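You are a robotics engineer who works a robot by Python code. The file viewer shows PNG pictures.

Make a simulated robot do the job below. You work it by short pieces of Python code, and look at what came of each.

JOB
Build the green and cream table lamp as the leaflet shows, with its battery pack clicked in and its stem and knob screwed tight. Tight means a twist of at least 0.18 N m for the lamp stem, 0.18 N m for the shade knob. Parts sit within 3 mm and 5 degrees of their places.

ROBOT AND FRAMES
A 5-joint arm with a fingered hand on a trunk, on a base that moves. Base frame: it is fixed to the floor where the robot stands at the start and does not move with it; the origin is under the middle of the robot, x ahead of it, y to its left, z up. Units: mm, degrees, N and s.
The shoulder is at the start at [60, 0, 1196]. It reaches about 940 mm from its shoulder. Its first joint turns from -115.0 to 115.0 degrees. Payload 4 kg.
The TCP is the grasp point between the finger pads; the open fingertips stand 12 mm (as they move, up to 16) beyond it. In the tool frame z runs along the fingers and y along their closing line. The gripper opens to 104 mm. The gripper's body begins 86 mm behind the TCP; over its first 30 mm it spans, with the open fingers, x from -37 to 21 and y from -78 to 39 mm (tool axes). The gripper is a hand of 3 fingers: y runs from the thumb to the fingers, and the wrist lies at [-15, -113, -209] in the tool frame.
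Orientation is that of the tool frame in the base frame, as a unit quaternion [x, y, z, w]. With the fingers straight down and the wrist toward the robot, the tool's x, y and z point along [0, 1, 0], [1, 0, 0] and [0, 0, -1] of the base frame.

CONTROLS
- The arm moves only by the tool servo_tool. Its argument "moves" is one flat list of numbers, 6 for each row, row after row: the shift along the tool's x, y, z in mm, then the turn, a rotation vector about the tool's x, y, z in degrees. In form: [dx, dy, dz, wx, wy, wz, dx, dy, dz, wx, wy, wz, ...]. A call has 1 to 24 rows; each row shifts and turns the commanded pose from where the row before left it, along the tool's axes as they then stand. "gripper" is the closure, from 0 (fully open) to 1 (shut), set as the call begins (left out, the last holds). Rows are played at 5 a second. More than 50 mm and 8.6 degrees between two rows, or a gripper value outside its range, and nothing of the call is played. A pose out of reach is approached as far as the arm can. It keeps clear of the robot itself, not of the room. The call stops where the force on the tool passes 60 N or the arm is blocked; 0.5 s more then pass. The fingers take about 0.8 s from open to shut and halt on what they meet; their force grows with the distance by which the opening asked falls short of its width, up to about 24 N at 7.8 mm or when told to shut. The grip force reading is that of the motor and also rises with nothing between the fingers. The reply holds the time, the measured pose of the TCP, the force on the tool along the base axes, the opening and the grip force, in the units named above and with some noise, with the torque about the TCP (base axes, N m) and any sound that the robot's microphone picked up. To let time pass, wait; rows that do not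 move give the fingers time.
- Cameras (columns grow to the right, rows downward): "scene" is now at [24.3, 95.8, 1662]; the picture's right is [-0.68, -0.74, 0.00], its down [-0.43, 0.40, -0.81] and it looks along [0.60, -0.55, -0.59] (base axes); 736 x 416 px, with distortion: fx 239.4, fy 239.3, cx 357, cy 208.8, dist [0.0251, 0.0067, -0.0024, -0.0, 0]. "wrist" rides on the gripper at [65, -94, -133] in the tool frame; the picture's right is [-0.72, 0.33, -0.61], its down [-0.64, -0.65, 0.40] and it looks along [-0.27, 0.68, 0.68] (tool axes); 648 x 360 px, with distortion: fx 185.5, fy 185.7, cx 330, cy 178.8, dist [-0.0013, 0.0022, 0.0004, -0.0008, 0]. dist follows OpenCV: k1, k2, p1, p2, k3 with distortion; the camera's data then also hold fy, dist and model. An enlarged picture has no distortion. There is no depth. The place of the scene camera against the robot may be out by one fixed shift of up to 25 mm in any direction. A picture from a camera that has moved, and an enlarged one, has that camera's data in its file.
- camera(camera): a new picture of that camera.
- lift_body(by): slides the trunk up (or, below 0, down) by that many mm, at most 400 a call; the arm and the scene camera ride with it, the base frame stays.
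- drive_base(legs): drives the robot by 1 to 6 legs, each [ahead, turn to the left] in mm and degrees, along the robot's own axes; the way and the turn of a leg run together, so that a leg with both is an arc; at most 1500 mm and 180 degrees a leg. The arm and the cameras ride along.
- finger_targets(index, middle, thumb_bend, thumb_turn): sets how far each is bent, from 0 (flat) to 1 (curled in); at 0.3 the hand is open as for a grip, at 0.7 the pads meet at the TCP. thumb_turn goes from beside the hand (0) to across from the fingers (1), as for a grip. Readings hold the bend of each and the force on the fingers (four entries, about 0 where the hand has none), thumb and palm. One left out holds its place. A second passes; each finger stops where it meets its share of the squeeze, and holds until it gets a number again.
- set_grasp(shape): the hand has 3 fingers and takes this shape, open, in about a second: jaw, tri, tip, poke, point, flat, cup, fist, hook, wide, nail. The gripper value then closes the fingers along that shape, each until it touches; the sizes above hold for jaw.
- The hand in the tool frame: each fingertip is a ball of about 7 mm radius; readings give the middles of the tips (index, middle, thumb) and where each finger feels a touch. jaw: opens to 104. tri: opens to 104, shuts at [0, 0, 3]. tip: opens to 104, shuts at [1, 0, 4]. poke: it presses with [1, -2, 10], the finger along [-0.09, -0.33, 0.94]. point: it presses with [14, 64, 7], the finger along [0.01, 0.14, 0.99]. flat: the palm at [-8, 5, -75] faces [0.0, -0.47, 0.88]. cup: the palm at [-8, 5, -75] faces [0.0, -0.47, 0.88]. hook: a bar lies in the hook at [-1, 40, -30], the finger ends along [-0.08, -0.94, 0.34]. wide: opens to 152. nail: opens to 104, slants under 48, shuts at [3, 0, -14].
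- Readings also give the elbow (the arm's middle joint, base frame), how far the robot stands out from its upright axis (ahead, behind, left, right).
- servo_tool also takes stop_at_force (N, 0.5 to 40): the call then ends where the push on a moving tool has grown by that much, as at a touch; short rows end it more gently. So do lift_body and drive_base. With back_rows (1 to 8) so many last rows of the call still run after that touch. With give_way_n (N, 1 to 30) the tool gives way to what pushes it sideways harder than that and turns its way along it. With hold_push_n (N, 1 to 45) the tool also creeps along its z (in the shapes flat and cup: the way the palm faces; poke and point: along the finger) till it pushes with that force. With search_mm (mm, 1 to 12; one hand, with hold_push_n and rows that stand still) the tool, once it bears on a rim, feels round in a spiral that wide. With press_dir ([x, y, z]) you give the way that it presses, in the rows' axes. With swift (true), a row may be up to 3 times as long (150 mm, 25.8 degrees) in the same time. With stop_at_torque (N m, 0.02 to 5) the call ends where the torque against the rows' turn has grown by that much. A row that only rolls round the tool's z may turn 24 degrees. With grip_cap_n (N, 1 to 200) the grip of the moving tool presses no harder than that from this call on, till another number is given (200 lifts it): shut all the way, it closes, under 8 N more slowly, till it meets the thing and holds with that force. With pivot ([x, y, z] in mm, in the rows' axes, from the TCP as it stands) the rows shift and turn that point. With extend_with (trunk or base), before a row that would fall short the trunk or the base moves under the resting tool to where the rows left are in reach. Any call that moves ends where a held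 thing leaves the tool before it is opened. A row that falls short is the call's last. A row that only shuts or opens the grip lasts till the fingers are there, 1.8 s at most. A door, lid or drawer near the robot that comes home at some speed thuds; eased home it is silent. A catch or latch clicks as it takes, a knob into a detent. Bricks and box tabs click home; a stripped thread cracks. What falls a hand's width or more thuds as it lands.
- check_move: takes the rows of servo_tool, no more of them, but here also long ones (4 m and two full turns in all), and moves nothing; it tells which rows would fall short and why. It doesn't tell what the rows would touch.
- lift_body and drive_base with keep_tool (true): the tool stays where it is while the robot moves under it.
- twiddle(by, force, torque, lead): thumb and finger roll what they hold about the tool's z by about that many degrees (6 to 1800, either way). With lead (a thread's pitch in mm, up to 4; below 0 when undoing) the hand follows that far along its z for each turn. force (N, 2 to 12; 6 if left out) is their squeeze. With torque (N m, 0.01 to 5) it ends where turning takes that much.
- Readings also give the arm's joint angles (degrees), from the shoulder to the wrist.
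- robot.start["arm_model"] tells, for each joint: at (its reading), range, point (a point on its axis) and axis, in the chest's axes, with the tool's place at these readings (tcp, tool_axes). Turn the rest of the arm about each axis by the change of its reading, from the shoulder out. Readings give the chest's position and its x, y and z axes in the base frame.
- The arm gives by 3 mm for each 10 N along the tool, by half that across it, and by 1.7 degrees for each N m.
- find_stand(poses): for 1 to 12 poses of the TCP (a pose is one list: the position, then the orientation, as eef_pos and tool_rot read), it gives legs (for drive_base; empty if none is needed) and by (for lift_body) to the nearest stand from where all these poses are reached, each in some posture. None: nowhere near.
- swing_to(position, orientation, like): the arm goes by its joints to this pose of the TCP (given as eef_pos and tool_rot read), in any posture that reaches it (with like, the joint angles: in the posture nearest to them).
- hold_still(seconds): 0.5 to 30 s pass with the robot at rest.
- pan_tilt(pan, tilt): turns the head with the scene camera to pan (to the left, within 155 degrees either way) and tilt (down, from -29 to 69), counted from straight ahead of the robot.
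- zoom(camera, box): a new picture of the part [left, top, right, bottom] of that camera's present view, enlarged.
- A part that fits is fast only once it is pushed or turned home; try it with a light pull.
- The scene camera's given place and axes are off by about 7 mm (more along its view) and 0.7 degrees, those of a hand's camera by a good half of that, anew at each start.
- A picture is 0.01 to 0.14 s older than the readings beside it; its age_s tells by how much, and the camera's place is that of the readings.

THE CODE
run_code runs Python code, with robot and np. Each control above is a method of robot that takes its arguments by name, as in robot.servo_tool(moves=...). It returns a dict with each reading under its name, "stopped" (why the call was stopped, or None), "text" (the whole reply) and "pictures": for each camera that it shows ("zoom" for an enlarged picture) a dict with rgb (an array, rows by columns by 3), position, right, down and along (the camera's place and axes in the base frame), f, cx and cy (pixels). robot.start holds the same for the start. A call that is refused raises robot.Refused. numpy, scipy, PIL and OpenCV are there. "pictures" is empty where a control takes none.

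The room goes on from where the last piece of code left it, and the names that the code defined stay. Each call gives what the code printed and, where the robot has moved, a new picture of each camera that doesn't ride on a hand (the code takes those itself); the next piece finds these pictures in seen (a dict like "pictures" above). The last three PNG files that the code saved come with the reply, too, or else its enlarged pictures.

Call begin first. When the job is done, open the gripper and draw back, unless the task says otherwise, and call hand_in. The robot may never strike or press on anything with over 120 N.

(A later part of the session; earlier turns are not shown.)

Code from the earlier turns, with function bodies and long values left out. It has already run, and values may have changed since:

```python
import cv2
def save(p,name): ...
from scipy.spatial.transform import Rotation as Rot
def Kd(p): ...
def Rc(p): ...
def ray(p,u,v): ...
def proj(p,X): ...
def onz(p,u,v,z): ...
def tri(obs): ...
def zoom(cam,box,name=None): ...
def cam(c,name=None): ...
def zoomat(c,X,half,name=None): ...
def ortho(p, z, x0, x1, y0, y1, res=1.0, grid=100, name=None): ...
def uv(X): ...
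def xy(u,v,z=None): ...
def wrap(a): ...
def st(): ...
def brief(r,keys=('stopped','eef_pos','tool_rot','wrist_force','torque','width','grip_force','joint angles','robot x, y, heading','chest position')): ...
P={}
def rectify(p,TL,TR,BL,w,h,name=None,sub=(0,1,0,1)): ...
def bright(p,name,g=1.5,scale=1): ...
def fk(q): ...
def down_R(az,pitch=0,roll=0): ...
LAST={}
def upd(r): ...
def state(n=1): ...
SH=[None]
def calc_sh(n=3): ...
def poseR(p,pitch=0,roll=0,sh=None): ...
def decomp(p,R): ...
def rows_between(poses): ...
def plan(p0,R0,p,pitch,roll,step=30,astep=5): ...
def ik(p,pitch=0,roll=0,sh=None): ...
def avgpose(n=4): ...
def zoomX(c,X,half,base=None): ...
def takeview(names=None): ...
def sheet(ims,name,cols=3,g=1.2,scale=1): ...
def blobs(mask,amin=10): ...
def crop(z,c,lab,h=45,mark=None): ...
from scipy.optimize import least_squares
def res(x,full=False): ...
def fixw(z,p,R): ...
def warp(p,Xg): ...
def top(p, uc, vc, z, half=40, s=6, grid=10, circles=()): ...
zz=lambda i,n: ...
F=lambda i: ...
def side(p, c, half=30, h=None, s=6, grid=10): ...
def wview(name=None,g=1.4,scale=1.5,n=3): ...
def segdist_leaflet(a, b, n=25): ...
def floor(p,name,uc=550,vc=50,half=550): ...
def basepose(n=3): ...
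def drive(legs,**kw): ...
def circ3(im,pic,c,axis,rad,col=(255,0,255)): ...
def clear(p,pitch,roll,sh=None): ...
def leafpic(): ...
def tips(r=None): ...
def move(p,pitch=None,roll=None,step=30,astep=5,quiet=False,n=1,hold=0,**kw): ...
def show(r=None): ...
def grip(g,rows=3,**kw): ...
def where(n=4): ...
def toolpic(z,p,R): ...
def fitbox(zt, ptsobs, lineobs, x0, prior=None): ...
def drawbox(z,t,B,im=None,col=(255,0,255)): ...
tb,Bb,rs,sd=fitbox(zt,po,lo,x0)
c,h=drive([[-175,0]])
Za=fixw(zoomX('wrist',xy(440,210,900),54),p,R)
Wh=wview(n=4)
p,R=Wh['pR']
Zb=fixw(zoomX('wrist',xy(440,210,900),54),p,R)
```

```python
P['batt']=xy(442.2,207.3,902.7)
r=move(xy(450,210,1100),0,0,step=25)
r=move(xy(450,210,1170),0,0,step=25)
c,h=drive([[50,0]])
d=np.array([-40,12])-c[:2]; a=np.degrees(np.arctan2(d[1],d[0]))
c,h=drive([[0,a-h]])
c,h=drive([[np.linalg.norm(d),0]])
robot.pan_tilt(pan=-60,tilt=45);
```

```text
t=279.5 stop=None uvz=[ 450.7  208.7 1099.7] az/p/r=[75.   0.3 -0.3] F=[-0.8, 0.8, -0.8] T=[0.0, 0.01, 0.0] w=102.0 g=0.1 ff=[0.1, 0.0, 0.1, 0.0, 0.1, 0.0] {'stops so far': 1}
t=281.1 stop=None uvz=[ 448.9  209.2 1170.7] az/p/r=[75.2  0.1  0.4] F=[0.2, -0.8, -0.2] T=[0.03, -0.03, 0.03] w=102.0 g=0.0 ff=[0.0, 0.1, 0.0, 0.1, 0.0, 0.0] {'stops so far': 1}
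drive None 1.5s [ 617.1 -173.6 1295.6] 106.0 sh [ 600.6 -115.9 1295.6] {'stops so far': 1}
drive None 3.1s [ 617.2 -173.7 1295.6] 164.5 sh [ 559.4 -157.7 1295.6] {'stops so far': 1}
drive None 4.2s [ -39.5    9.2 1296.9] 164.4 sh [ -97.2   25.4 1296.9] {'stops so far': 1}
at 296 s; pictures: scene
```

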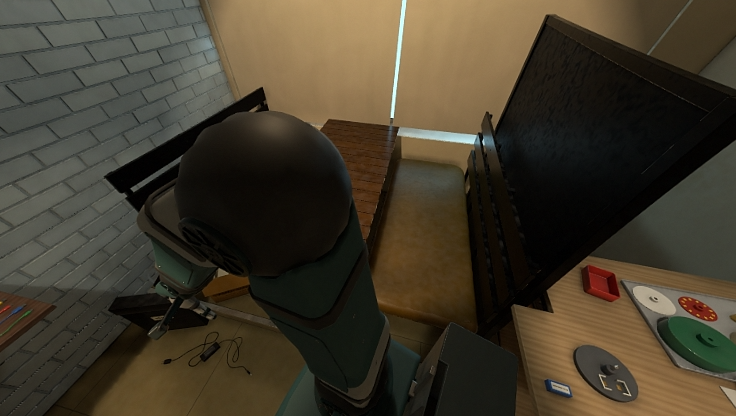

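```python
c,h=drive([[0,-134]])
def solve_level(p,yaw):
    def f(x):
        y=uv(poseR(p,*x)[:,1]); return [np.degrees(np.arctan2(y[1],y[0]))-yaw,np.degrees(np.arcsin(y[2]))]
    s=least_squares(f,[0,20]); return s.x
for p,yaw in ((xy(442,207,900),-1.7),(xy(442,207,900),0),(xy(579.5,255.6,912),0)):
    pi,ro=solve_level(p,yaw); R=poseR(p,pi,ro); print(pi,ro,[uv(R[:,k]).round(2).tolist() for k in range(3)],ik(p,pi,ro)['q'],ik(p,pi,ro)['ok'])
robot.pan_tilt(pan=0,tilt=55);
```

```text
drive None 7.5s [ -39.5    9.5 1296.9] 30.6 sh [  12.2   40.  1296.9] {'stops so far': 1}
2.6451285186501146 24.572409257174847 [[0.03, 0.96, 0.27], [1.0, -0.03, -0.0], [0.01, 0.27, -0.96]] [ 56.4 125.3 -41.4] True
2.20696621457348 22.523306450709686 [[-0.0, 0.97, 0.24], [1.0, 0.0, -0.0], [-0.0, 0.24, -0.97]] [ 56.2 125.1 -40.5] True
2.306759407987081 23.00857771755626 [[-0.0, 0.97, 0.25], [1.0, 0.0, -0.0], [-0.0, 0.25, -0.97]] [ 61.1  97.8 -18.2] True
at 305 s; pictures: scene
```

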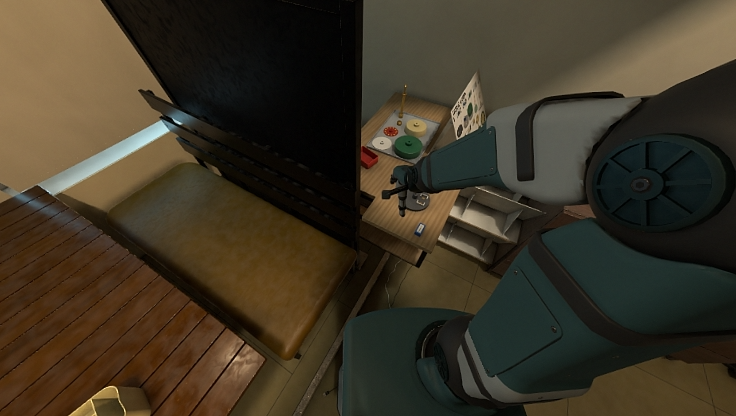

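```python
pi,ro=solve_level(xy(442,207,900),-1.0)
r=move(xy(442,215,1000),pi,ro,step=25,gripper=0.93,grip_cap_n=10)
r=move(xy(438,214,925),pi,ro,step=20)
print(tips())
r=move(xy(438,214,905),pi,ro,step=1.5,stop_at_force=1.5,n=2); p,R=where()
def touches(p,R):
    return [None if t is None else uv(p+R@np.array(t)) for t in LAST.get('touch',[])]
print([uv(p+R@t) for t in LAST['fingertips']],touches(p,R),LAST['finger forces'])
r=move(xy(442,209,950),pi,ro,step=10)
r=grip(0.38,4); print(LAST['fingertips'])
```

```text
t=308.7 stop=None uvz=[444.  213.2 999.3] az/p/r=[-18.1   2.4  23.5] F=[-0.1, 0.3, -0.8] T=[0.01, 0.01, -0.01] w=6.9 g=0.1 ff=[0.0, 0.1, 0.0, 0.0, 0.0, 0.1] {'stops so far': 1}
t=310.5 stop=None uvz=[436.3 215.1 924.2] az/p/r=[-17.6   2.5  24. ] F=[0.6, 0.4, 0.3] T=[0.0, 0.01, 0.05] w=7.0 g=0.1 ff=[0.0, 0.0, 0.1, 0.0, 0.0, 0.0] {'stops so far': 1}
[[447.  221.4 922.1]
 [448.  206.  917.7]
 [424.8 215.9 920.6]]
t=313.6 stop=stopped in row 8: the force on the tool changed by as much as was asked; the commanded pose now lies on the row's line, as far along as the tool got uvz=[438.1 213.9 916.1] az/p/r=[-17.9   2.5  23.7] F=[0.0, 0.0, 0.5] T=[-0.01, 0.0, 0.02] w=7.3 g=0.1 ff=[0.0, 0.7, 0.1, 0.0, 0.1, 0.1] {'touch': [None, [-14.8, 8.4, 12.4], None], 'stops so far': 1, 'stopped in row 8': "the force on the tool changed by as much as was asked; the commanded pose now lies on the row's line, as far along as the tool got"}
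avg uvz [438.2 213.9 916.1] az/p/r [-17.9   2.5  23.7] Fmean [0.2, -0.16, 0.7]
[array([448.9, 220.1, 914. ]), array([449.3, 204.1, 909.9]), array([426.7, 214.6, 912.5])] [None, array([446.2, 201.5, 900.7]), None] [0.0, 1.1, 0.1, 0.1, 0.0, 0.1]
t=317.4 stop=None uvz=[443.4 208.4 950.4] az/p/r=[-18.7   2.4  23.5] F=[0.5, -0.2, 0.5] T=[-0.01, 0.0, 0.02] w=7.7 g=0.1 ff=[0.1, 0.0, 0.1, 0.0, 0.0, 0.0] {'stops so far': 1}
t=319.0 stop=None uvz=[443.3 208.5 950.2] az/p/r=[-18.7   2.4  23.5] F=[-0.1, -0.3, 0.8] T=[-0.03, 0.0, 0.01] w=64.0 g=0.1 ff=[0.0, 0.1, 0.0, 0.1, 0.0, 0.0] {'mean force': [0.02, 0.04, 0.01], 'stops so far': 1}
[[5.7, 39.7, 4.7], [-10.4, 38.5, 4.7], [-0.2, -40.9, 3.0]]
at 319 s; pictures: scene
```

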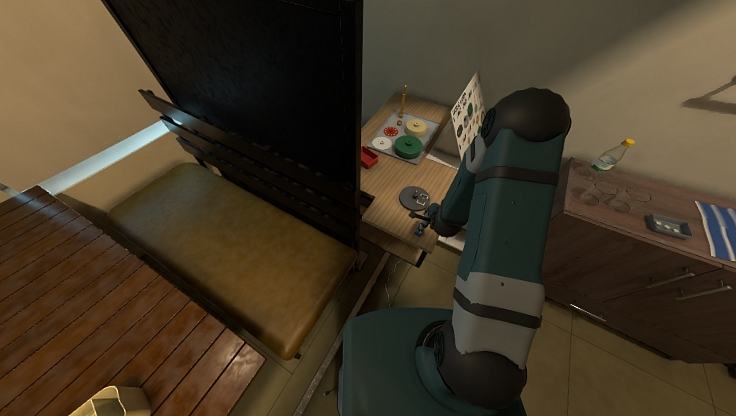

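```python
Wh=wview(n=4); p,R=Wh['pR']; Za=fixw(zoomX('wrist',P['batt'],54),p,R)
r=move(xy(442.8,208.8,915),pi,ro,step=10,n=2)
r=move(xy(442.8,208.8,901),pi,ro,step=3,n=3,stop_at_force=2); p,R=where(); print([uv(p+R@t) for t in LAST['fingertips']])
Wh=wview(n=2); p,R=Wh['pR']; Zb=fixw(zoomX('wrist',P['batt'],70),p,R)
sheet([top(Za,440,210,902.3,40,6),top(Zb,440,210,902.3,40,6),Zb],'sh.png',cols=3,g=1.4)
```

```text
t=323.9 stop=None uvz=[441.7 209.2 915.3] az/p/r=[-18.6   2.4  23.7] F=[-0.3, -0.2, 0.1] T=[-0.01, 0.0, -0.01] w=64.0 g=0.1 ff=[0.0, 0.0, 0.1, 0.0, 0.0, 0.1] {'stops so far': 1}
t=326.8 stop=None uvz=[442.1 208.8 901. ] az/p/r=[-18.4   2.4  23.6] F=[-0.9, 0.1, 0.8] T=[-0.02, -0.01, -0.02] w=64.0 g=0.0 ff=[0.1, 0.0, 0.0, 0.0, 0.0, 0.0] {'stops so far': 1}
avg uvz [442.2 208.9 901.1] az/p/r [-18.5   2.4  23.6] Fmean [0.19, -0.09, 0.22]
[array([482. , 215.1, 898. ]), array([480.6, 199.6, 893.9]), array([401.3, 209.9, 898.2])]
at 330 s; pictures: scene, sh.png
```

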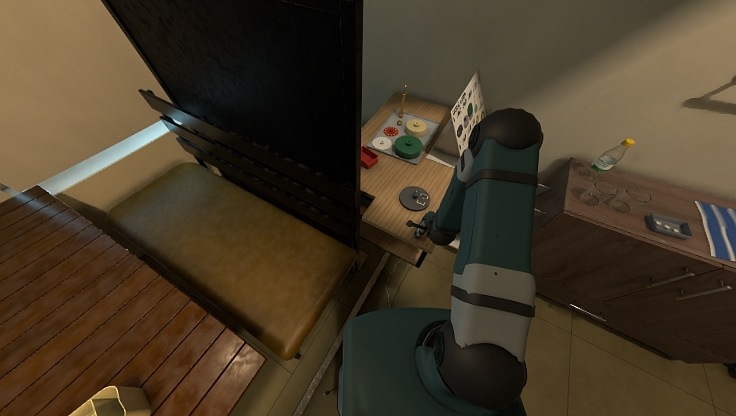

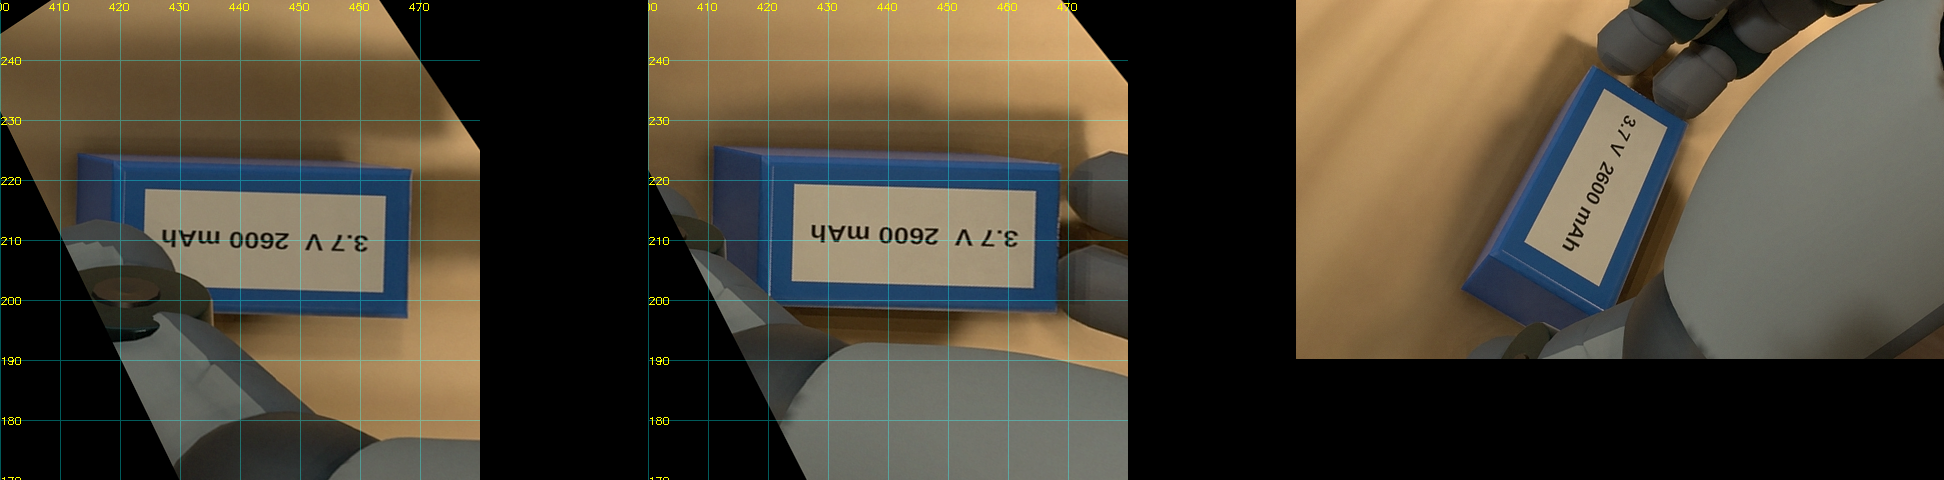

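```python
pi,ro=solve_level(xy(444,212,900),-1.6)
r=move(xy(444.8,212,901),pi,ro,step=2,n=3); p,R=where()
r=grip(1.0,8,grip_cap_n=12); print(LAST['fingertips'])
Wh=wview(n=3); p,R=Wh['pR']; Za=fixw(zoomX('wrist',p,70),p,R); Za['pR']=(p,R)
r=move(xy(444.8,212,930),pi,ro,step=6,n=2)
Wh=wview(n=3); p,R=Wh['pR']; Zb=fixw(zoomX('wrist',p,70),p,R); Zb['pR']=(p,R); print(LAST['fingertips'])
sheet([Za,Zb],'sh.png',cols=2,g=1.4,scale=1.4)
sheet([top(Za,444,210,902.3,40,6),top(Zb,444,210,902.3+p[2]-Za['pR'][0][2],40,6)],'sh2.png',cols=2,g=1.4)
```

```text
t=332.4 stop=None uvz=[445.2 211.7 900.8] az/p/r=[-18.4   2.6  25.2] F=[-0.6, 0.6, -0.1] T=[0.02, 0.03, 0.01] w=64.0 g=0.1 ff=[0.0, 0.1, 0.1, 0.0, 0.0, 0.0] {'stops so far': 1}
avg uvz [445.1 211.7 900.8] az/p/r [-18.4   2.7  25.1] Fmean [0.19, 0.26, -0.16]
t=336.9 stop=None uvz=[445.1 211.7 900.8] az/p/r=[-18.4   2.6  25.2] F=[-0.2, -1.3, 0.7] T=[0.01, 0.05, 0.0] w=42.8 g=12.4 ff=[7.0, 4.4, 0.0, 0.1, 11.4, 0.0] {'mean force': [0.14, -0.1, -0.14], 'touch': [[6.4, 23.6, 4.3], [-10.7, 24.2, 4.0], [-0.1, -26.2, 3.4]], 'stops so far': 1}
[[5.7, 27.8, 4.4], [-12.1, 28.5, 4.3], [-0.6, -31.2, 2.4]]
t=341.0 stop=None uvz=[444.2 210.7 929.9] az/p/r=[-18.5   3.3  25.2] F=[0.1, -0.8, 0.1] T=[-0.06, -0.04, -0.02] w=43.6 g=11.8 ff=[7.1, 4.6, 0.1, 0.0, 11.8, 0.0] {'touch': [[6.2, 23.0, 3.7], [-10.8, 23.4, 4.0], [-1.5, -27.5, 3.1]], 'stops so far': 1}
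[[5.7, 27.8, 4.4], [-11.3, 27.6, 4.0], [-0.2, -32.4, 2.5]]
at 343 s; pictures: scene, sh.png, sh2.png
```

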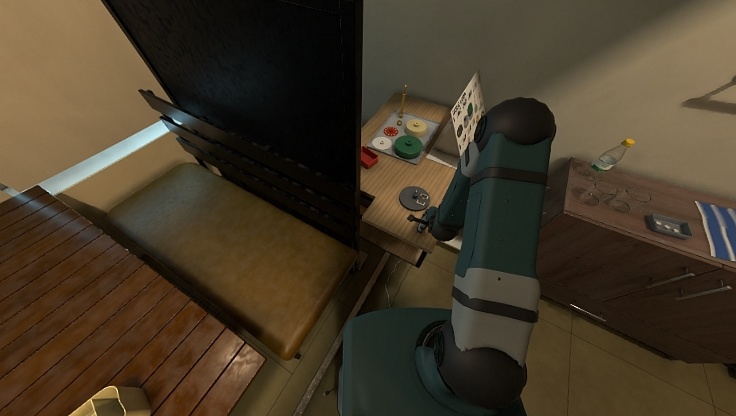

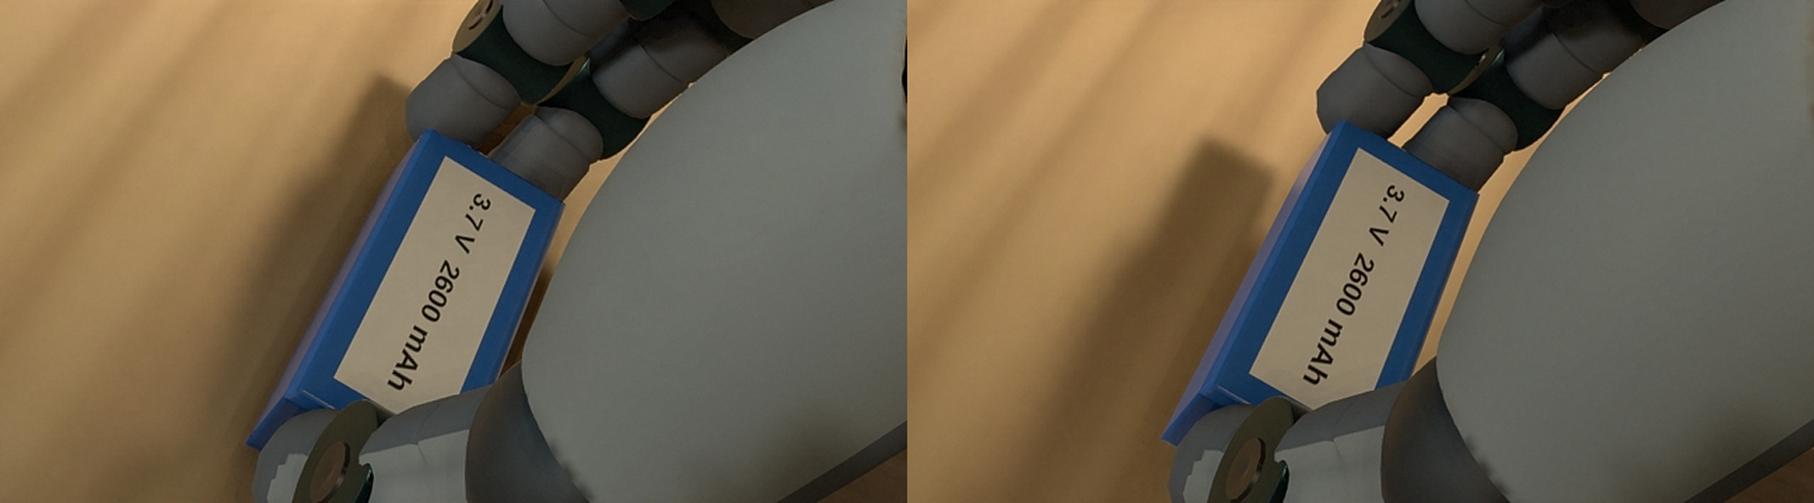

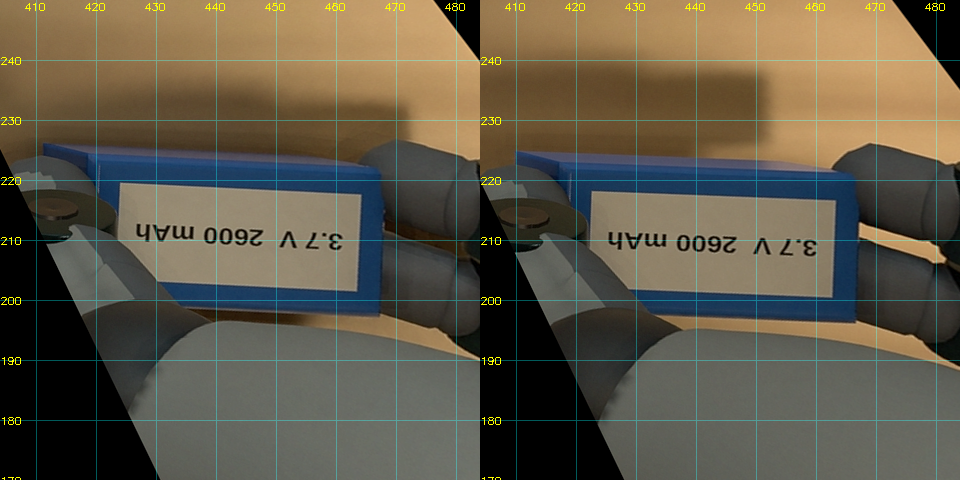

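```python
def label_corners(z,init):
    im=z['rgb'].astype(np.float32); g=im[...,0]  # red channel: label bright vs blue dark
    out=cv2.cornerSubPix(g,np.array(init,np.float32).reshape(-1,1,2),(4,4),(-1,-1),(3,40,0.01))[:,0]
    return out
ia=label_corners(Za,[(317.9,110.7),(382.1,148.6),(237.9,270)]); ib=label_corners(Zb,[(322.9,105),(387.9,143.6),(244.3,266.4)])
print(ia,ib,[Za[k]-Zb[k] for k in ('f','cx','cy')])
La=np.array([uv(onz(Za,*q,902.3)) for q in ia]); print(La,np.linalg.norm(La[0]-La[1]),np.linalg.norm(La[0]-La[2]))
print([uv(onz(Za,*q,902.3)) for q in [(306.4,91.4),(403.6,144.3),(205,280)]],uv(onz(Za,175.7,315.7,882.5)))
BH_=20.
def fit_inhand(Z_,lab,extra):
    p,R=Z_['pR']; zt=toolpic(Z_,p,R)
    B0w=np.array([[*xy(np.cos(-.035),np.sin(-.035)),0],[*xy(-np.sin(-.035),np.cos(-.035)),0],[0,0,1]]).T
    pa,Ra=Za['pR']; x0=(Ra.T@(xy(443.7,210.3,902.3)-pa),Ra.T@B0w)
    po=[((20,8,0),lab[0]),((20,-8,0),lab[1]),((-20,8,0),lab[2])]+extra
    tb,Bb,rs,sd=fitbox(zt,po,[],x0); return tb,Bb,rs,sd
np.set_printoptions(precision=3)
for Z_,lab,ex in ((Za,ia,[((24.7,12.3,-.5),(306.4,91.4)),((24.7,-12.3,-.5),(403.6,144.3)),((-24.7,12.3,-20),(175.7,315.7))]),(Zb,ib,[((24.7,12.3,-.5),(311.4,86.4)),((24.7,-12.3,-.5),(409.3,138.6)),((-24.7,12.3,-20),(181.4,312.9))])):
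    tb,Bb,rs,sd=fit_inhand(Z_,lab,ex); p,R=Z_['pR']; print(tb,rs,sd,'\n',[uv(R@Bb[:,k]) for k in range(3)],uv(p+R@tb))
np.set_printoptions(precision=1)
pi,ro=solve_level(xy(579.5,256,950),0.6)
r=move(xy(444,211,975),None,None,step=12)
r=move(xy(610,225,975),pi,ro,step=20)
Wh=wview(n=4); p,R=Wh['pR']; Hb=fixw(zoomX('wrist',xy(579,265,904),60),p,R)
sheet([top(Hb,580,265,903.5,45,6),Hb],'sh.png',cols=2,g=1.5)
```

```text
[[317.8 110.8]
 [382.2 149.7]
 [237.6 269.2]] [[322.2 104.7]
 [386.9 143.1]
 [243.5 266. ]] [-1.0, -4.199999999999989, 7.499999999999998]
[[464.2 217.6 902.3]
 [463.4 201.5 902.3]
 [424.  219.7 902.3]] 16.18409158887368 40.257006023136775
[array([467.3, 221.6, 902.3]), array([467.5, 197.3, 902.3]), array([419.3, 224.2, 902.3])] [419.2 224.2 882.5]
[-0.469 -1.673 -1.966] [-0.8  1.5 -0.9  0.6 -0.4 -0.5  0.6 -3.4  0.2  1.2  1.2  0.6  0.2 -0.1 -0.   0.1 -0.2  0.2] [0.293 0.381 0.636 0.591 0.667 0.323] 
 [array([ 0.999, -0.054, -0.01 ]), array([ 0.053,  0.998, -0.019]), array([0.011, 0.019, 1.   ])] [443.398 210.736 902.568]
[-0.733 -2.27  -2.454] [-0.5  2.1 -0.3  1.3 -0.4 -0.6  0.  -4.  -0.1  0.7  1.3  0.5  0.1 -0.3 -0.2  0.1 -0.2  0.1] [0.293 0.375 0.629 0.587 0.664 0.323] 
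 [array([ 0.999, -0.045,  0.001]), array([ 0.045,  0.999, -0.019]), array([0.   , 0.019, 1.   ])] [442.002 209.545 931.738]
t=344.4 stop=None uvz=[444.4 211.5 974.9] az/p/r=[-18.4   3.3  25.3] F=[0.1, 0.8, -0.2] T=[0.01, -0.02, 0.02] w=42.7 g=11.7 ff=[6.3, 5.2, 0.1, 0.0, 11.4, 0.0] {'touch': [[6.4, 23.8, 4.3], [-11.0, 23.3, 3.9], [0.4, -25.9, 3.3]], 'stops so far': 1}
t=347.2 stop=None uvz=[608.5 224.1 975.6] az/p/r=[-21.8   2.2  22. ] F=[0.1, -0.4, -1.3] T=[-0.01, -0.02, 0.03] w=42.3 g=12.1 ff=[6.2, 5.5, 0.0, 0.0, 11.6, 0.0] {'touch': [[5.7, 24.7, 4.3], [-10.6, 24.6, 4.4], [-0.3, -25.6, 3.4]], 'stops so far': 1}
at 349 s; pictures: scene, sh.png
```

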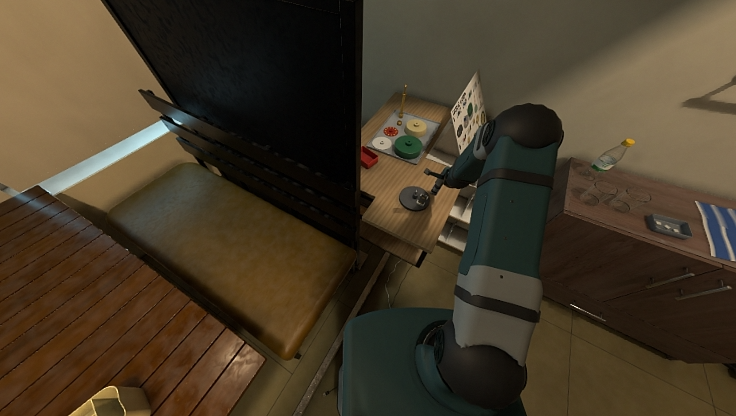

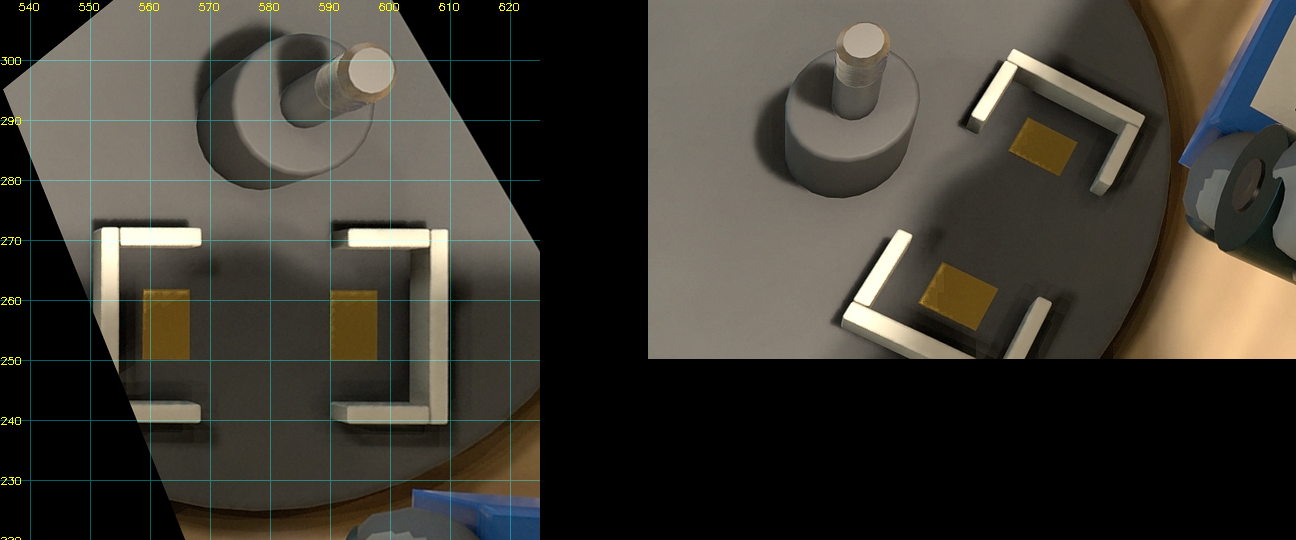

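```python
def solve_batt(c,yaw):
    def f(x):
        R=poseR(x[:3],x[3],x[4]); a=uv(R@Bb[:,0])
        return np.r_[x[:3]+R@tb-c,np.degrees(np.arctan2(a[1],a[0]))-yaw,np.degrees(np.arcsin(a[2]))]
    s=least_squares(f,np.r_[c,2,22]); return s.x[:3],s.x[3],s.x[4]
pT,pi,ro=solve_batt(xy(580.6,255.8,929),-0.3); print(uv(pT),pi,ro,uv(poseR(pT,pi,ro)@Bb[:,2]).round(3).tolist())
r=move(pT+[0,0,30],pi,ro,step=12)
r=move(pT,pi,ro,step=6,n=3,stop_at_force=3)
def fine(pT,pi,ro,tol=0.4,it=3,**kw):
    for _ in range(it):
        p,R=state(4); e=np.linalg.norm(p-pT); ea=np.degrees(Rot.from_matrix(R.T@poseR(pT,pi,ro)).magnitude())
        if e<tol and ea<0.3: break
        rows=plan(p,R,pT,pi,ro,3,2); r=upd(robot.servo_tool(moves=[float(x) for row in rows for x in row],**kw))
        if r['stopped']: show(r); break
    return where()
p,R=fine(pT,pi,ro,stop_at_force=3)
Hb=fixw(zoomX('wrist',xy(579,258,915),60),p,R); Hb['pR']=(p,R)
sheet([top(Hb,580,258,904.2,40,7),top(Hb,580,258,(p+R@tb)[2],40,7),top(Hb,580,258,(p+R@tb)[2]-20,40,7)],'sh.png',cols=3,g=1.6)
bright(drawbox(Hb,p+R@tb,R@Bb),'z.png',1.6,1.8)
```

```text
[582.9 257.1 926.8] 2.607937367377312 22.34473123197309 [0.0, 0.053, 0.999]
t=350.9 stop=None uvz=[582.9 259.1 955.4] az/p/r=[-18.1   2.6  22.5] F=[-1.4, 0.4, -0.7] T=[0.01, -0.02, -0.01] w=42.3 g=12.0 ff=[6.3, 5.5, 0.0, 0.0, 11.7, 0.0] {'touch': [[6.4, 24.4, 4.8], [-10.8, 24.5, 3.5], [0.1, -25.8, 3.1]], 'stops so far': 1}
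t=354.0 stop=None uvz=[583.3 256.7 926.5] az/p/r=[-18.3   2.6  22.3] F=[-0.2, -1.0, -1.1] T=[-0.02, 0.01, -0.03] w=42.3 g=12.1 ff=[6.2, 5.4, 0.1, 0.0, 11.7, 0.0] {'touch': [[5.7, 24.6, 3.6], [-10.8, 23.5, 4.2], [0.3, -25.7, 2.6]], 'stops so far': 1}
avg uvz [581.5 256.  926.5] az/p/r [-18.3   2.8  22.3] Fmean [0.15, 0.03, -0.11]
at 364 s; pictures: scene, sh.png, z.png
```

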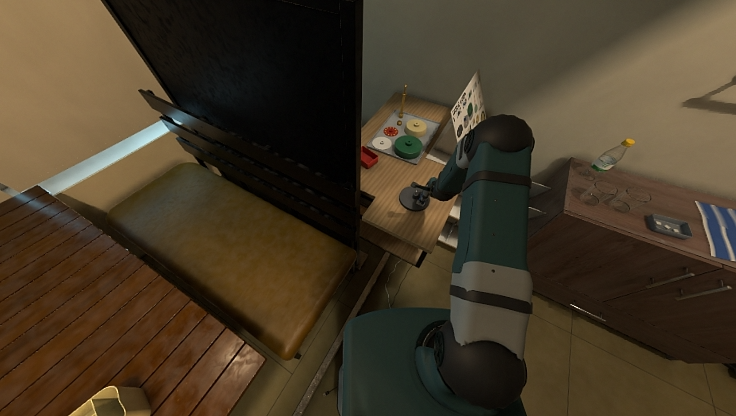

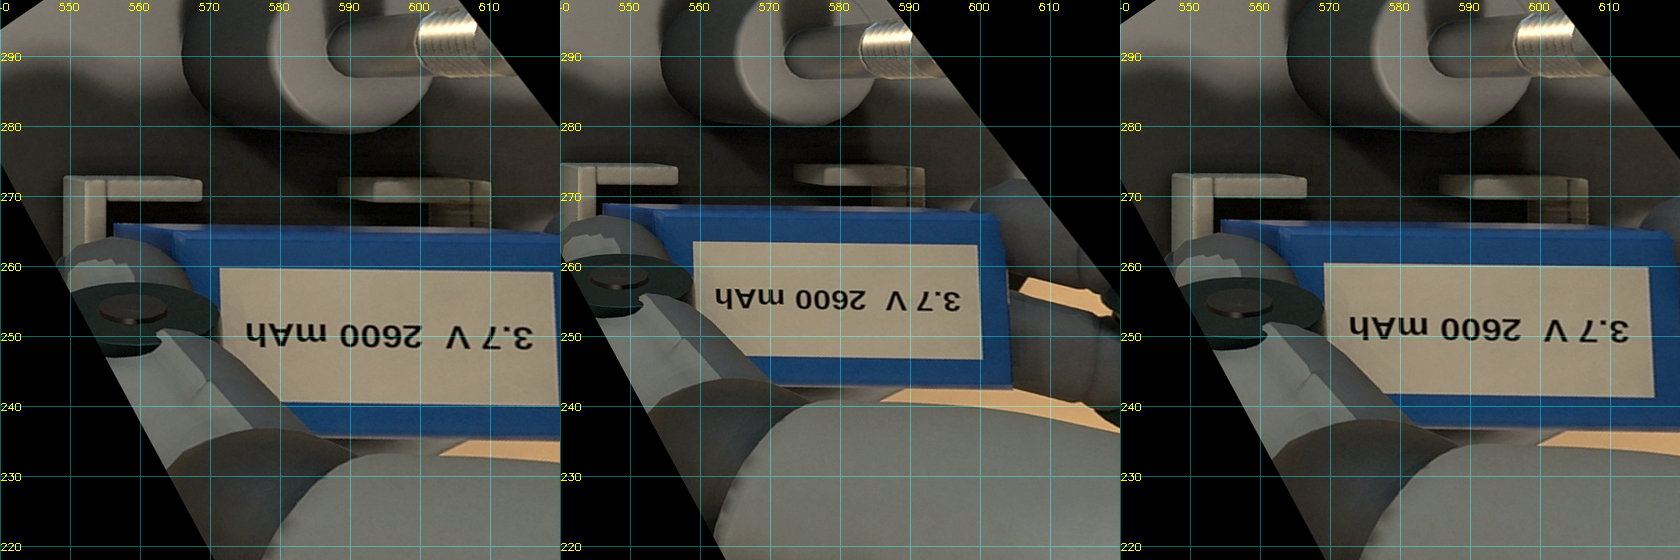

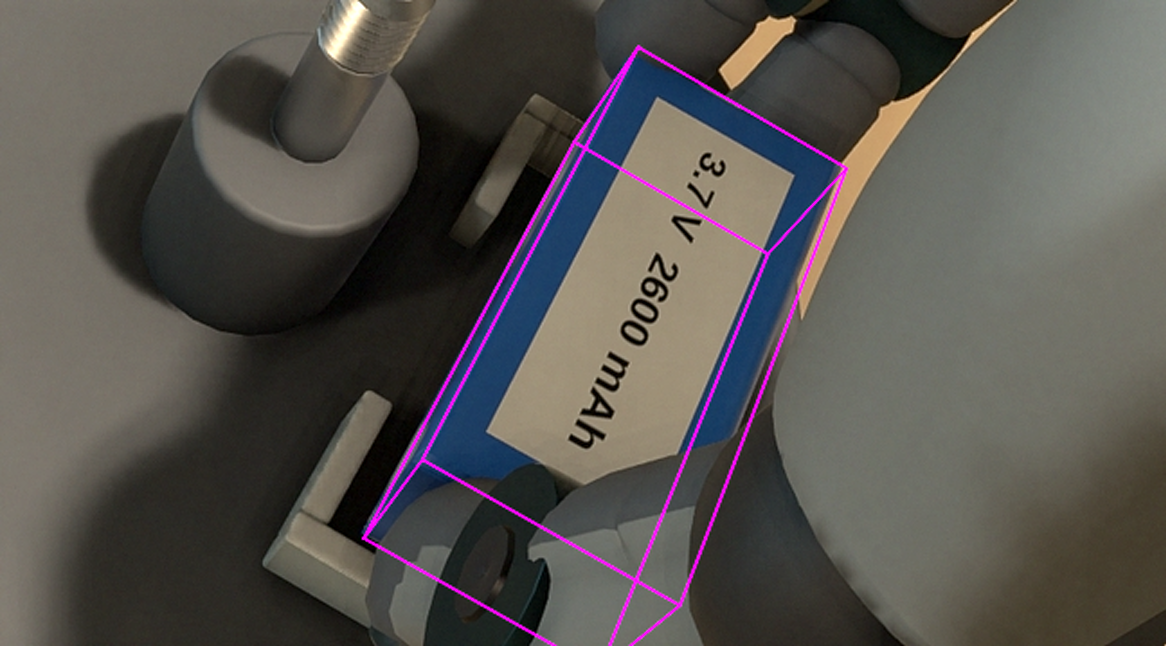

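```python
def rel(du,dv,dz,n=1,hold=0,quiet=False,**kw):
    p,R=state(1); d=xy(du,dv,dz)
    _,pi_,ro_=decomp(p,R)
    ps=[(p+d*i/n,poseR(p+d*i/n,pi_,ro_)) for i in range(n+1)]
    rows=rows_between(ps)+[[0]*6]*hold
    r=upd(robot.servo_tool(moves=[float(x) for row in rows for x in row],**kw))
    if not quiet: show(r)
    return r
def battlook(name='sh.png'):
    p,R=where(); Hb=fixw(zoomX('wrist',xy(579,258,912),56),p,R); Hb['pR']=(p,R); zt_=(p+R@tb)[2]
    print('batt top z',zt_)
    sheet([top(Hb,580,258,904.2,36,8),top(Hb,580,258,zt_-20,36,8),Hb],name,cols=3,g=1.7); return Hb
r=rel(1.5,1.7,-2,n=2,stop_at_force=2)
Hb=battlook()
```

```text
t=365.1 stop=None uvz=[582.7 258.2 924.1] az/p/r=[-18.2   2.6  22.4] F=[-1.9, 0.3, 0.0] T=[-0.01, 0.02, 0.0] w=43.4 g=11.8 ff=[6.2, 4.8, 0.0, 0.0, 11.7, 0.0] {'touch': [[6.8, 22.3, 4.1], [-11.0, 23.3, 3.1], [-0.2, -26.8, 3.5]], 'stops so far': 1}
avg uvz [582.7 258.2 924.2] az/p/r [-18.2   2.6  22.4] Fmean [-0.66, 0.37, 0.16]
batt top z 926.3858525380411
at 367 s; pictures: scene, sh.png
```

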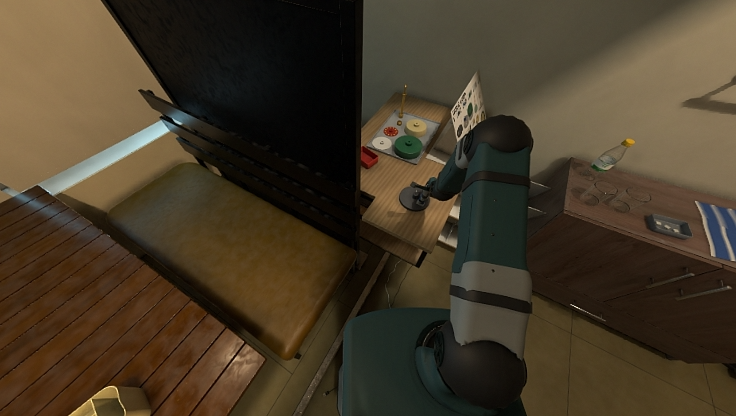

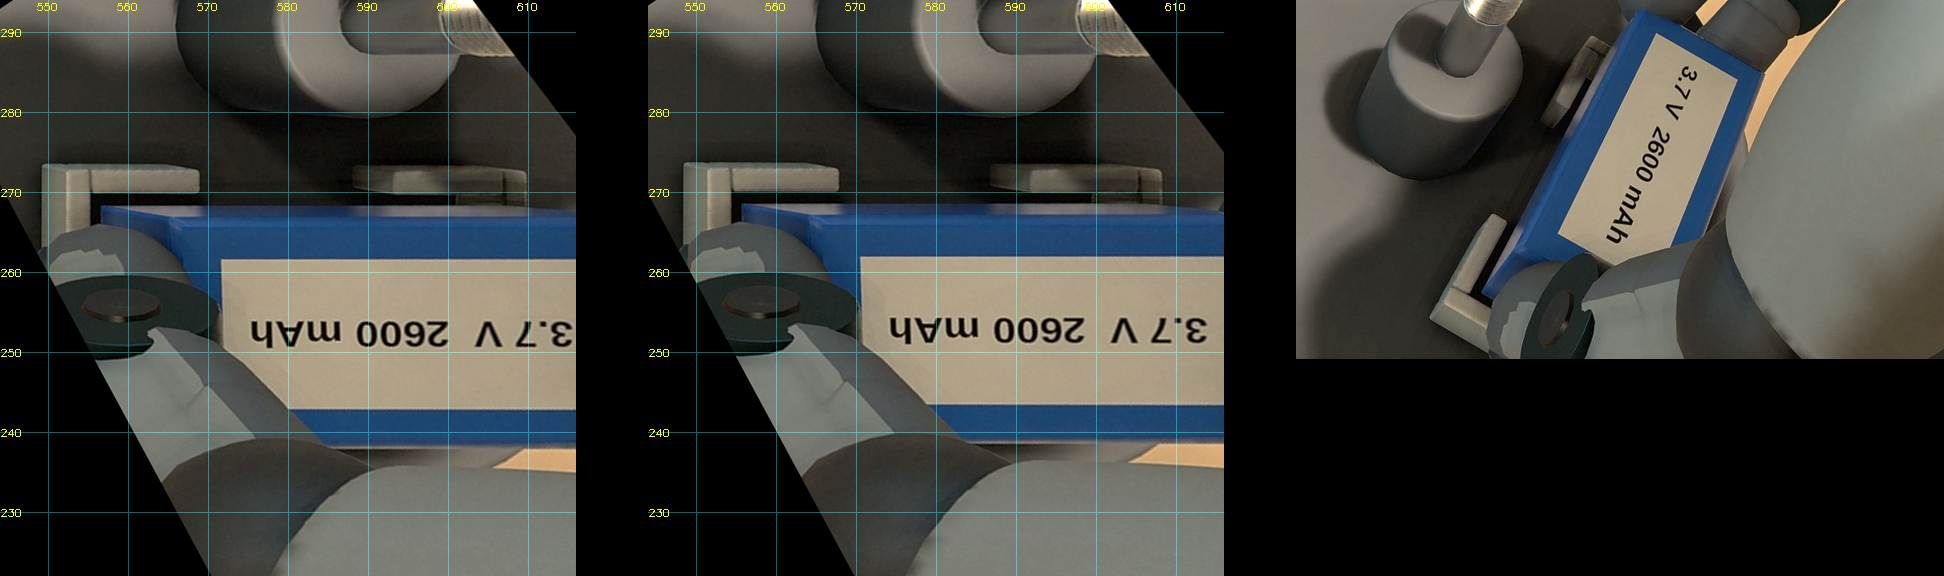

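```python
r=rel(0.2,0.6,-1,n=1,stop_at_force=3)
r=rel(0,0,-7,n=7,stop_at_force=3)
Hb=battlook(); print(tips(),LAST.get('touch'))
```

```text
t=368.2 stop=None uvz=[583.  258.5 923.9] az/p/r=[-18.1   2.7  22.3] F=[-1.7, 0.7, 2.7] T=[-0.01, -0.02, -0.03] w=43.5 g=11.7 ff=[5.7, 4.1, 0.0, 0.0, 12.3, 0.0] {'touch': [[6.0, 22.4, 3.3], [-10.6, 22.7, 4.1], [0.3, -27.5, 3.0]], 'stops so far': 1}
t=370.3 stop=None uvz=[583.9 259.3 918.7] az/p/r=[-18.1   2.6  22.5] F=[-2.0, 1.4, -0.4] T=[0.03, 0.01, 0.0] w=43.5 g=12.3 ff=[6.2, 4.7, 0.0, 0.0, 11.7, 0.1] {'touch': [[6.1, 23.4, 4.2], [-11.3, 23.0, 4.6], [0.2, -27.7, 2.8]], 'stops so far': 1}
avg uvz [583.9 259.3 918.7] az/p/r [-18.1   2.6  22.5] Fmean [-0.83, 0.67, -0.29]
batt top z 920.8608525380412
[[611.6 266.1 915.9]
 [612.  249.7 912.3]
 [551.7 259.4 915.2]] [[5.6, 22.8, 4.4], [-11.2, 22.6, 4.1], [0.0, -26.9, 3.2]]
at 372 s; pictures: scene, sh.png
```

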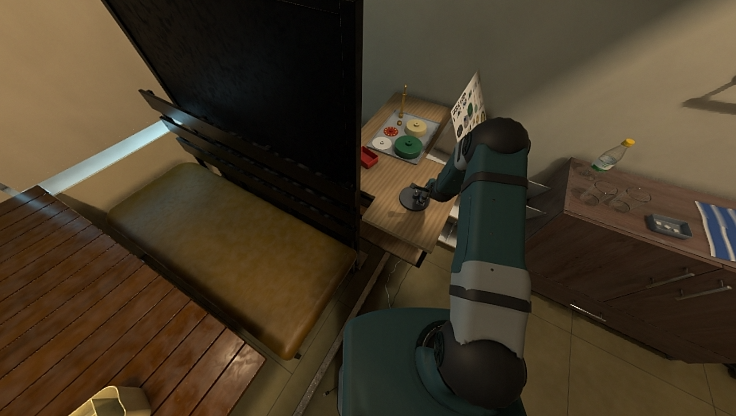

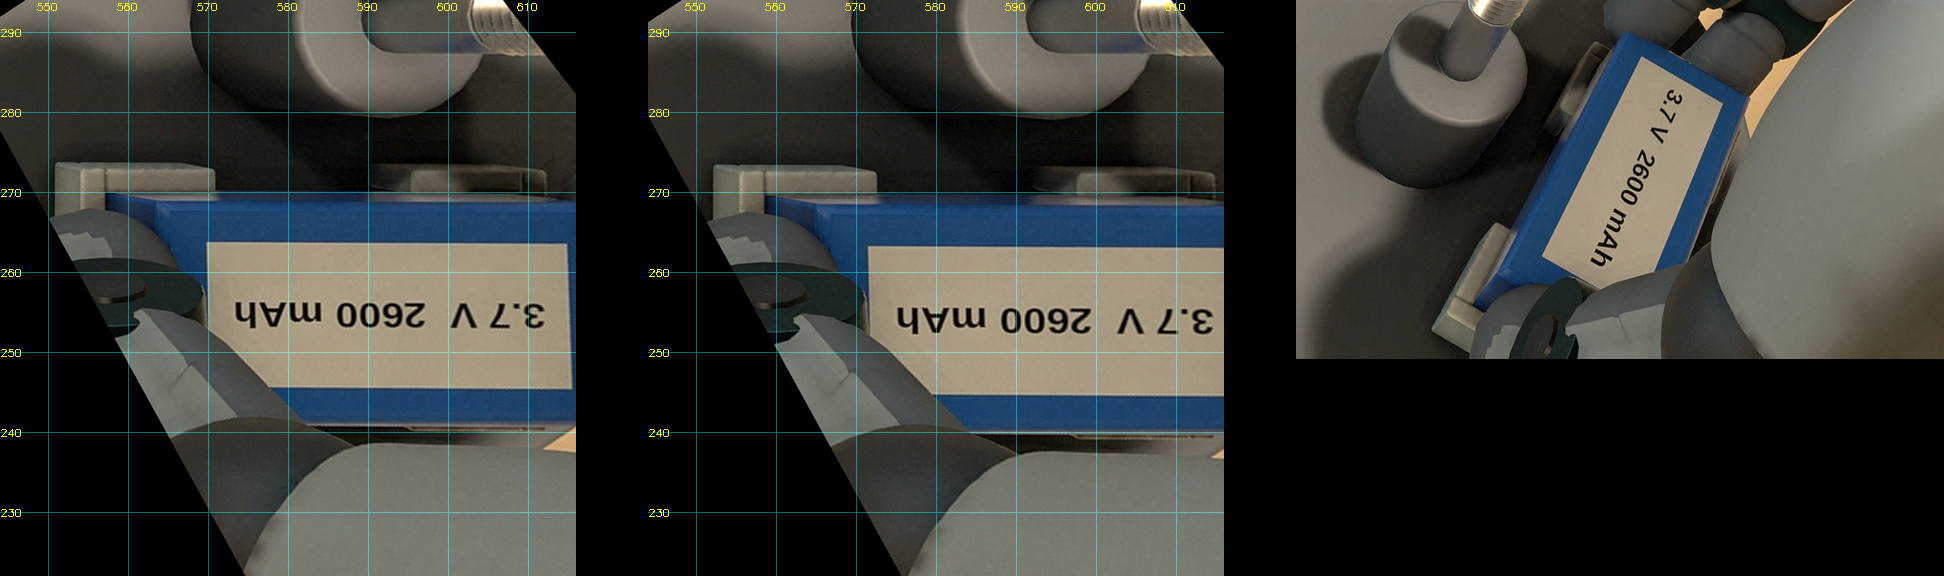

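```python
r=rel(-0.6,0,-6,n=6,stop_at_force=4); print(r['text'])
Hb=battlook(); print(tips(),LAST.get('touch'))
```

```text
t=374.2 stop=stopped in row 4: the force on the tool changed by as much as was asked; the commanded pose now lies on the row's line, as far along as the tool got uvz=[583.9 258.9 918.3] az/p/r=[-18.1   2.7  22.3] F=[0.0, 1.7, 1.5] T=[0.02, -0.03, 0.0] w=43.5 g=12.0 ff=[6.2, 5.8, 0.0, 0.0, 12.3, 0.0] {'touch': [[5.4, 23.9, 4.0], [-11.6, 24.1, 5.3], [-0.4, -26.6, 3.4]], 'stops so far': 1, 'stopped in row 4': "the force on the tool changed by as much as was asked; the commanded pose now lies on the row's line, as far along as the tool got"}
time: 374.2
eef_pos: [623.4, -139.2, 918.3]
tool_rot: [0.883, 0.453, 0.111, -0.052]
wrist_force: [0.0, 1.7, 1.5]
torque: [0.02, -0.03, 0.0]
width: 43.5
grip_force: 12.0
shape: jaw
bend: [0.54, 0.54, 0.54, 1.0]
finger forces: [6.2, 5.8, 0.0, 0.0, 12.3, 0.0]
fingertips: [[5.7, 27.8, 4.4], [-11.1, 28.0, 3.9], [-0.2, -32.1, 3.2]]
touch: [[5.4, 23.9, 4.0], [-11.6, 24.1, 5.3], [-0.4, -26.6, 3.4]]
joint angles: [12.2, 60.5, 0.0, 97.6, 0.0, -17.8, 22.4]
elbow: [333.5, -72.3, 1432.6]
joints allow a turn about the tool's z of: [0.0, 0.0]
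trunk travel left (down, up): [-809.0, 181.0]
robot x, y, heading: [-25.5, 31.4, -6.1]
stands out: [713.0, 286.0, 326.0, 326.0]
chest position: [-26.2, 31.2, 1296.8]
chest axes: [[0.9947, -0.1025, 0.0002], [0.1025, 0.9947, -0.0002], [-0.0001, 0.0002, 1.0]]
head pan, tilt: [0.1, 55.0]
stops so far: 1
stopped in row 4: the force on the tool changed by as much as was asked; the commanded pose now lies on the row's line, as far along as the tool got
avg uvz [583.8 258.9 918.3] az/p/r [-18.1   2.7  22.3] Fmean [-0.62, 0.77, 1.16]
batt top z 920.4826560127154
[[611.6 265.8 915.7]
 [612.  249.4 912.1]
 [551.8 259.  914.9]] [[6.4, 22.7, 4.3], [-11.5, 23.4, 5.5], [0.1, -26.9, 3.5]]
at 376 s; pictures: scene, sh.png
```

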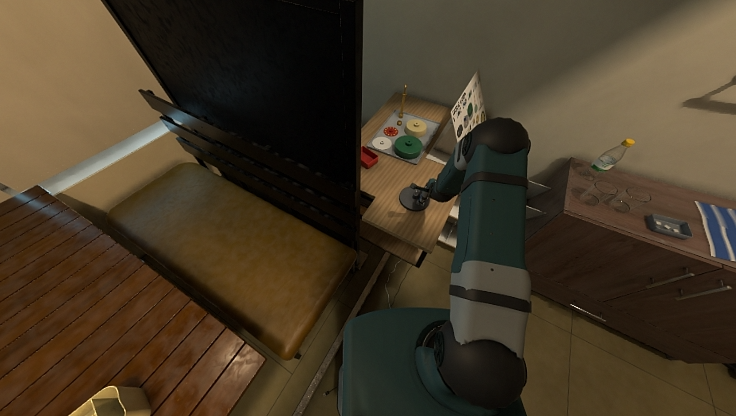

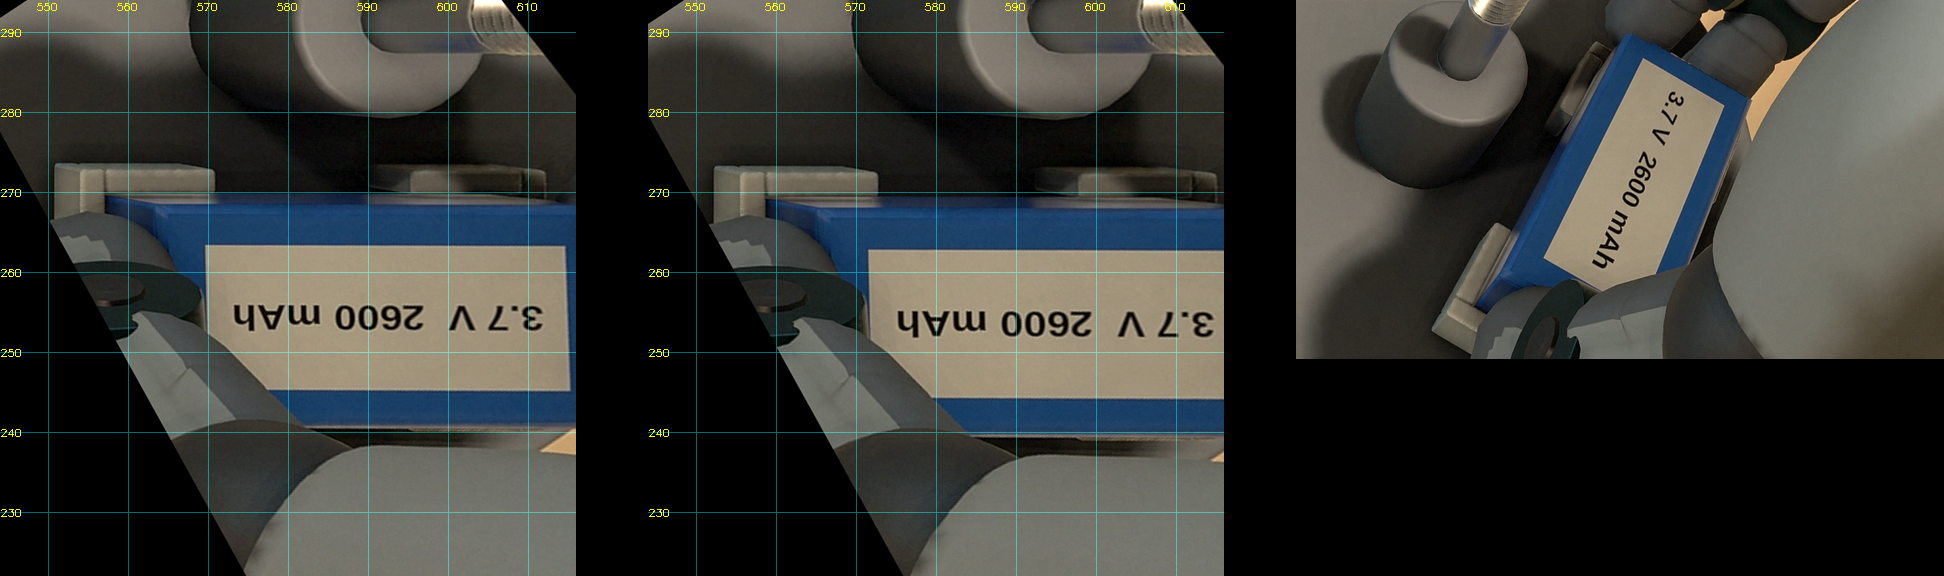

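```python
r=grip(0.42,5)
r=rel(0,0,50,n=5)
r=move(xy(610,225,985),pi,ro,step=20)
Wh=wview(n=4); p,R=Wh['pR']; Hb=fixw(zoomX('wrist',xy(581,262,910),60),p,R)
sheet([top(Hb,580,262,904.2,42,6),top(Hb,580,262,918,42,6),Hb],'sh.png',cols=3,g=1.5)
r=upd(robot.set_grasp(shape='poke')); print(r['text'])
wview('w.png');
```

```text
t=378.0 stop=None uvz=[584.9 258.6 916.5] az/p/r=[-18.2   2.6  22.4] F=[-1.1, 0.3, -0.4] T=[-0.03, -0.03, 0.04] w=61.3 g=0.1 ff=[0.1, 0.0, 0.0, 0.0, 0.0, 0.1] {'mean force': [-0.18, 0.31, 0.34], 'stops so far': 1}
t=380.0 stop=None uvz=[584.1 258.4 966.7] az/p/r=[-18.2   2.6  22.4] F=[-0.5, 0.2, -0.4] T=[0.0, 0.01, 0.04] w=61.3 g=0.1 ff=[0.0, 0.0, 0.0, 0.1, 0.0, 0.0] {'stops so far': 1}
t=381.5 stop=None uvz=[609.  225.9 985. ] az/p/r=[-21.7   2.5  22.6] F=[-0.3, -0.5, 1.2] T=[-0.01, 0.0, 0.01] w=61.3 g=0.0 ff=[0.0, 0.0, 0.1, 0.1, 0.0, 0.0] {'stops so far': 1}
time: 385.1
eef_pos: [624.7, -182.0, 985.7]
tool_rot: [0.898, 0.423, 0.112, -0.05]
wrist_force: [-0.1, -0.1, 0.7]
torque: [-0.03, 0.0, -0.03]
width: 0.2
grip_force: 0.1
shape: poke
bend: [0.66, 0.9, 1.0, 0.95]
finger forces: [0.0, 0.1, 0.0, 0.0, 0.0, 0.0]
fingertips: [[1.3, 6.7, 5.4], [-8.9, -2.6, -43.0], [10.9, 0.9, -39.4]]
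joint angles: [15.9, 52.0, 0.0, 99.0, 0.0, -10.7, 22.5]
elbow: [303.6, -84.6, 1474.3]
trunk travel left (down, up): [-809.0, 181.0]
robot x, y, heading: [-25.5, 31.4, -6.1]
stands out: [700.0, 286.0, 326.0, 326.0]
chest position: [-26.0, 31.0, 1296.9]
chest axes: [[0.9947, -0.1024, 0.0], [0.1024, 0.9947, 0.0], [0.0, 0.0, 1.0]]
head pan, tilt: [0.1, 55.0]
stops so far: 1
at 387 s; pictures: scene, sh.png, w.png
```

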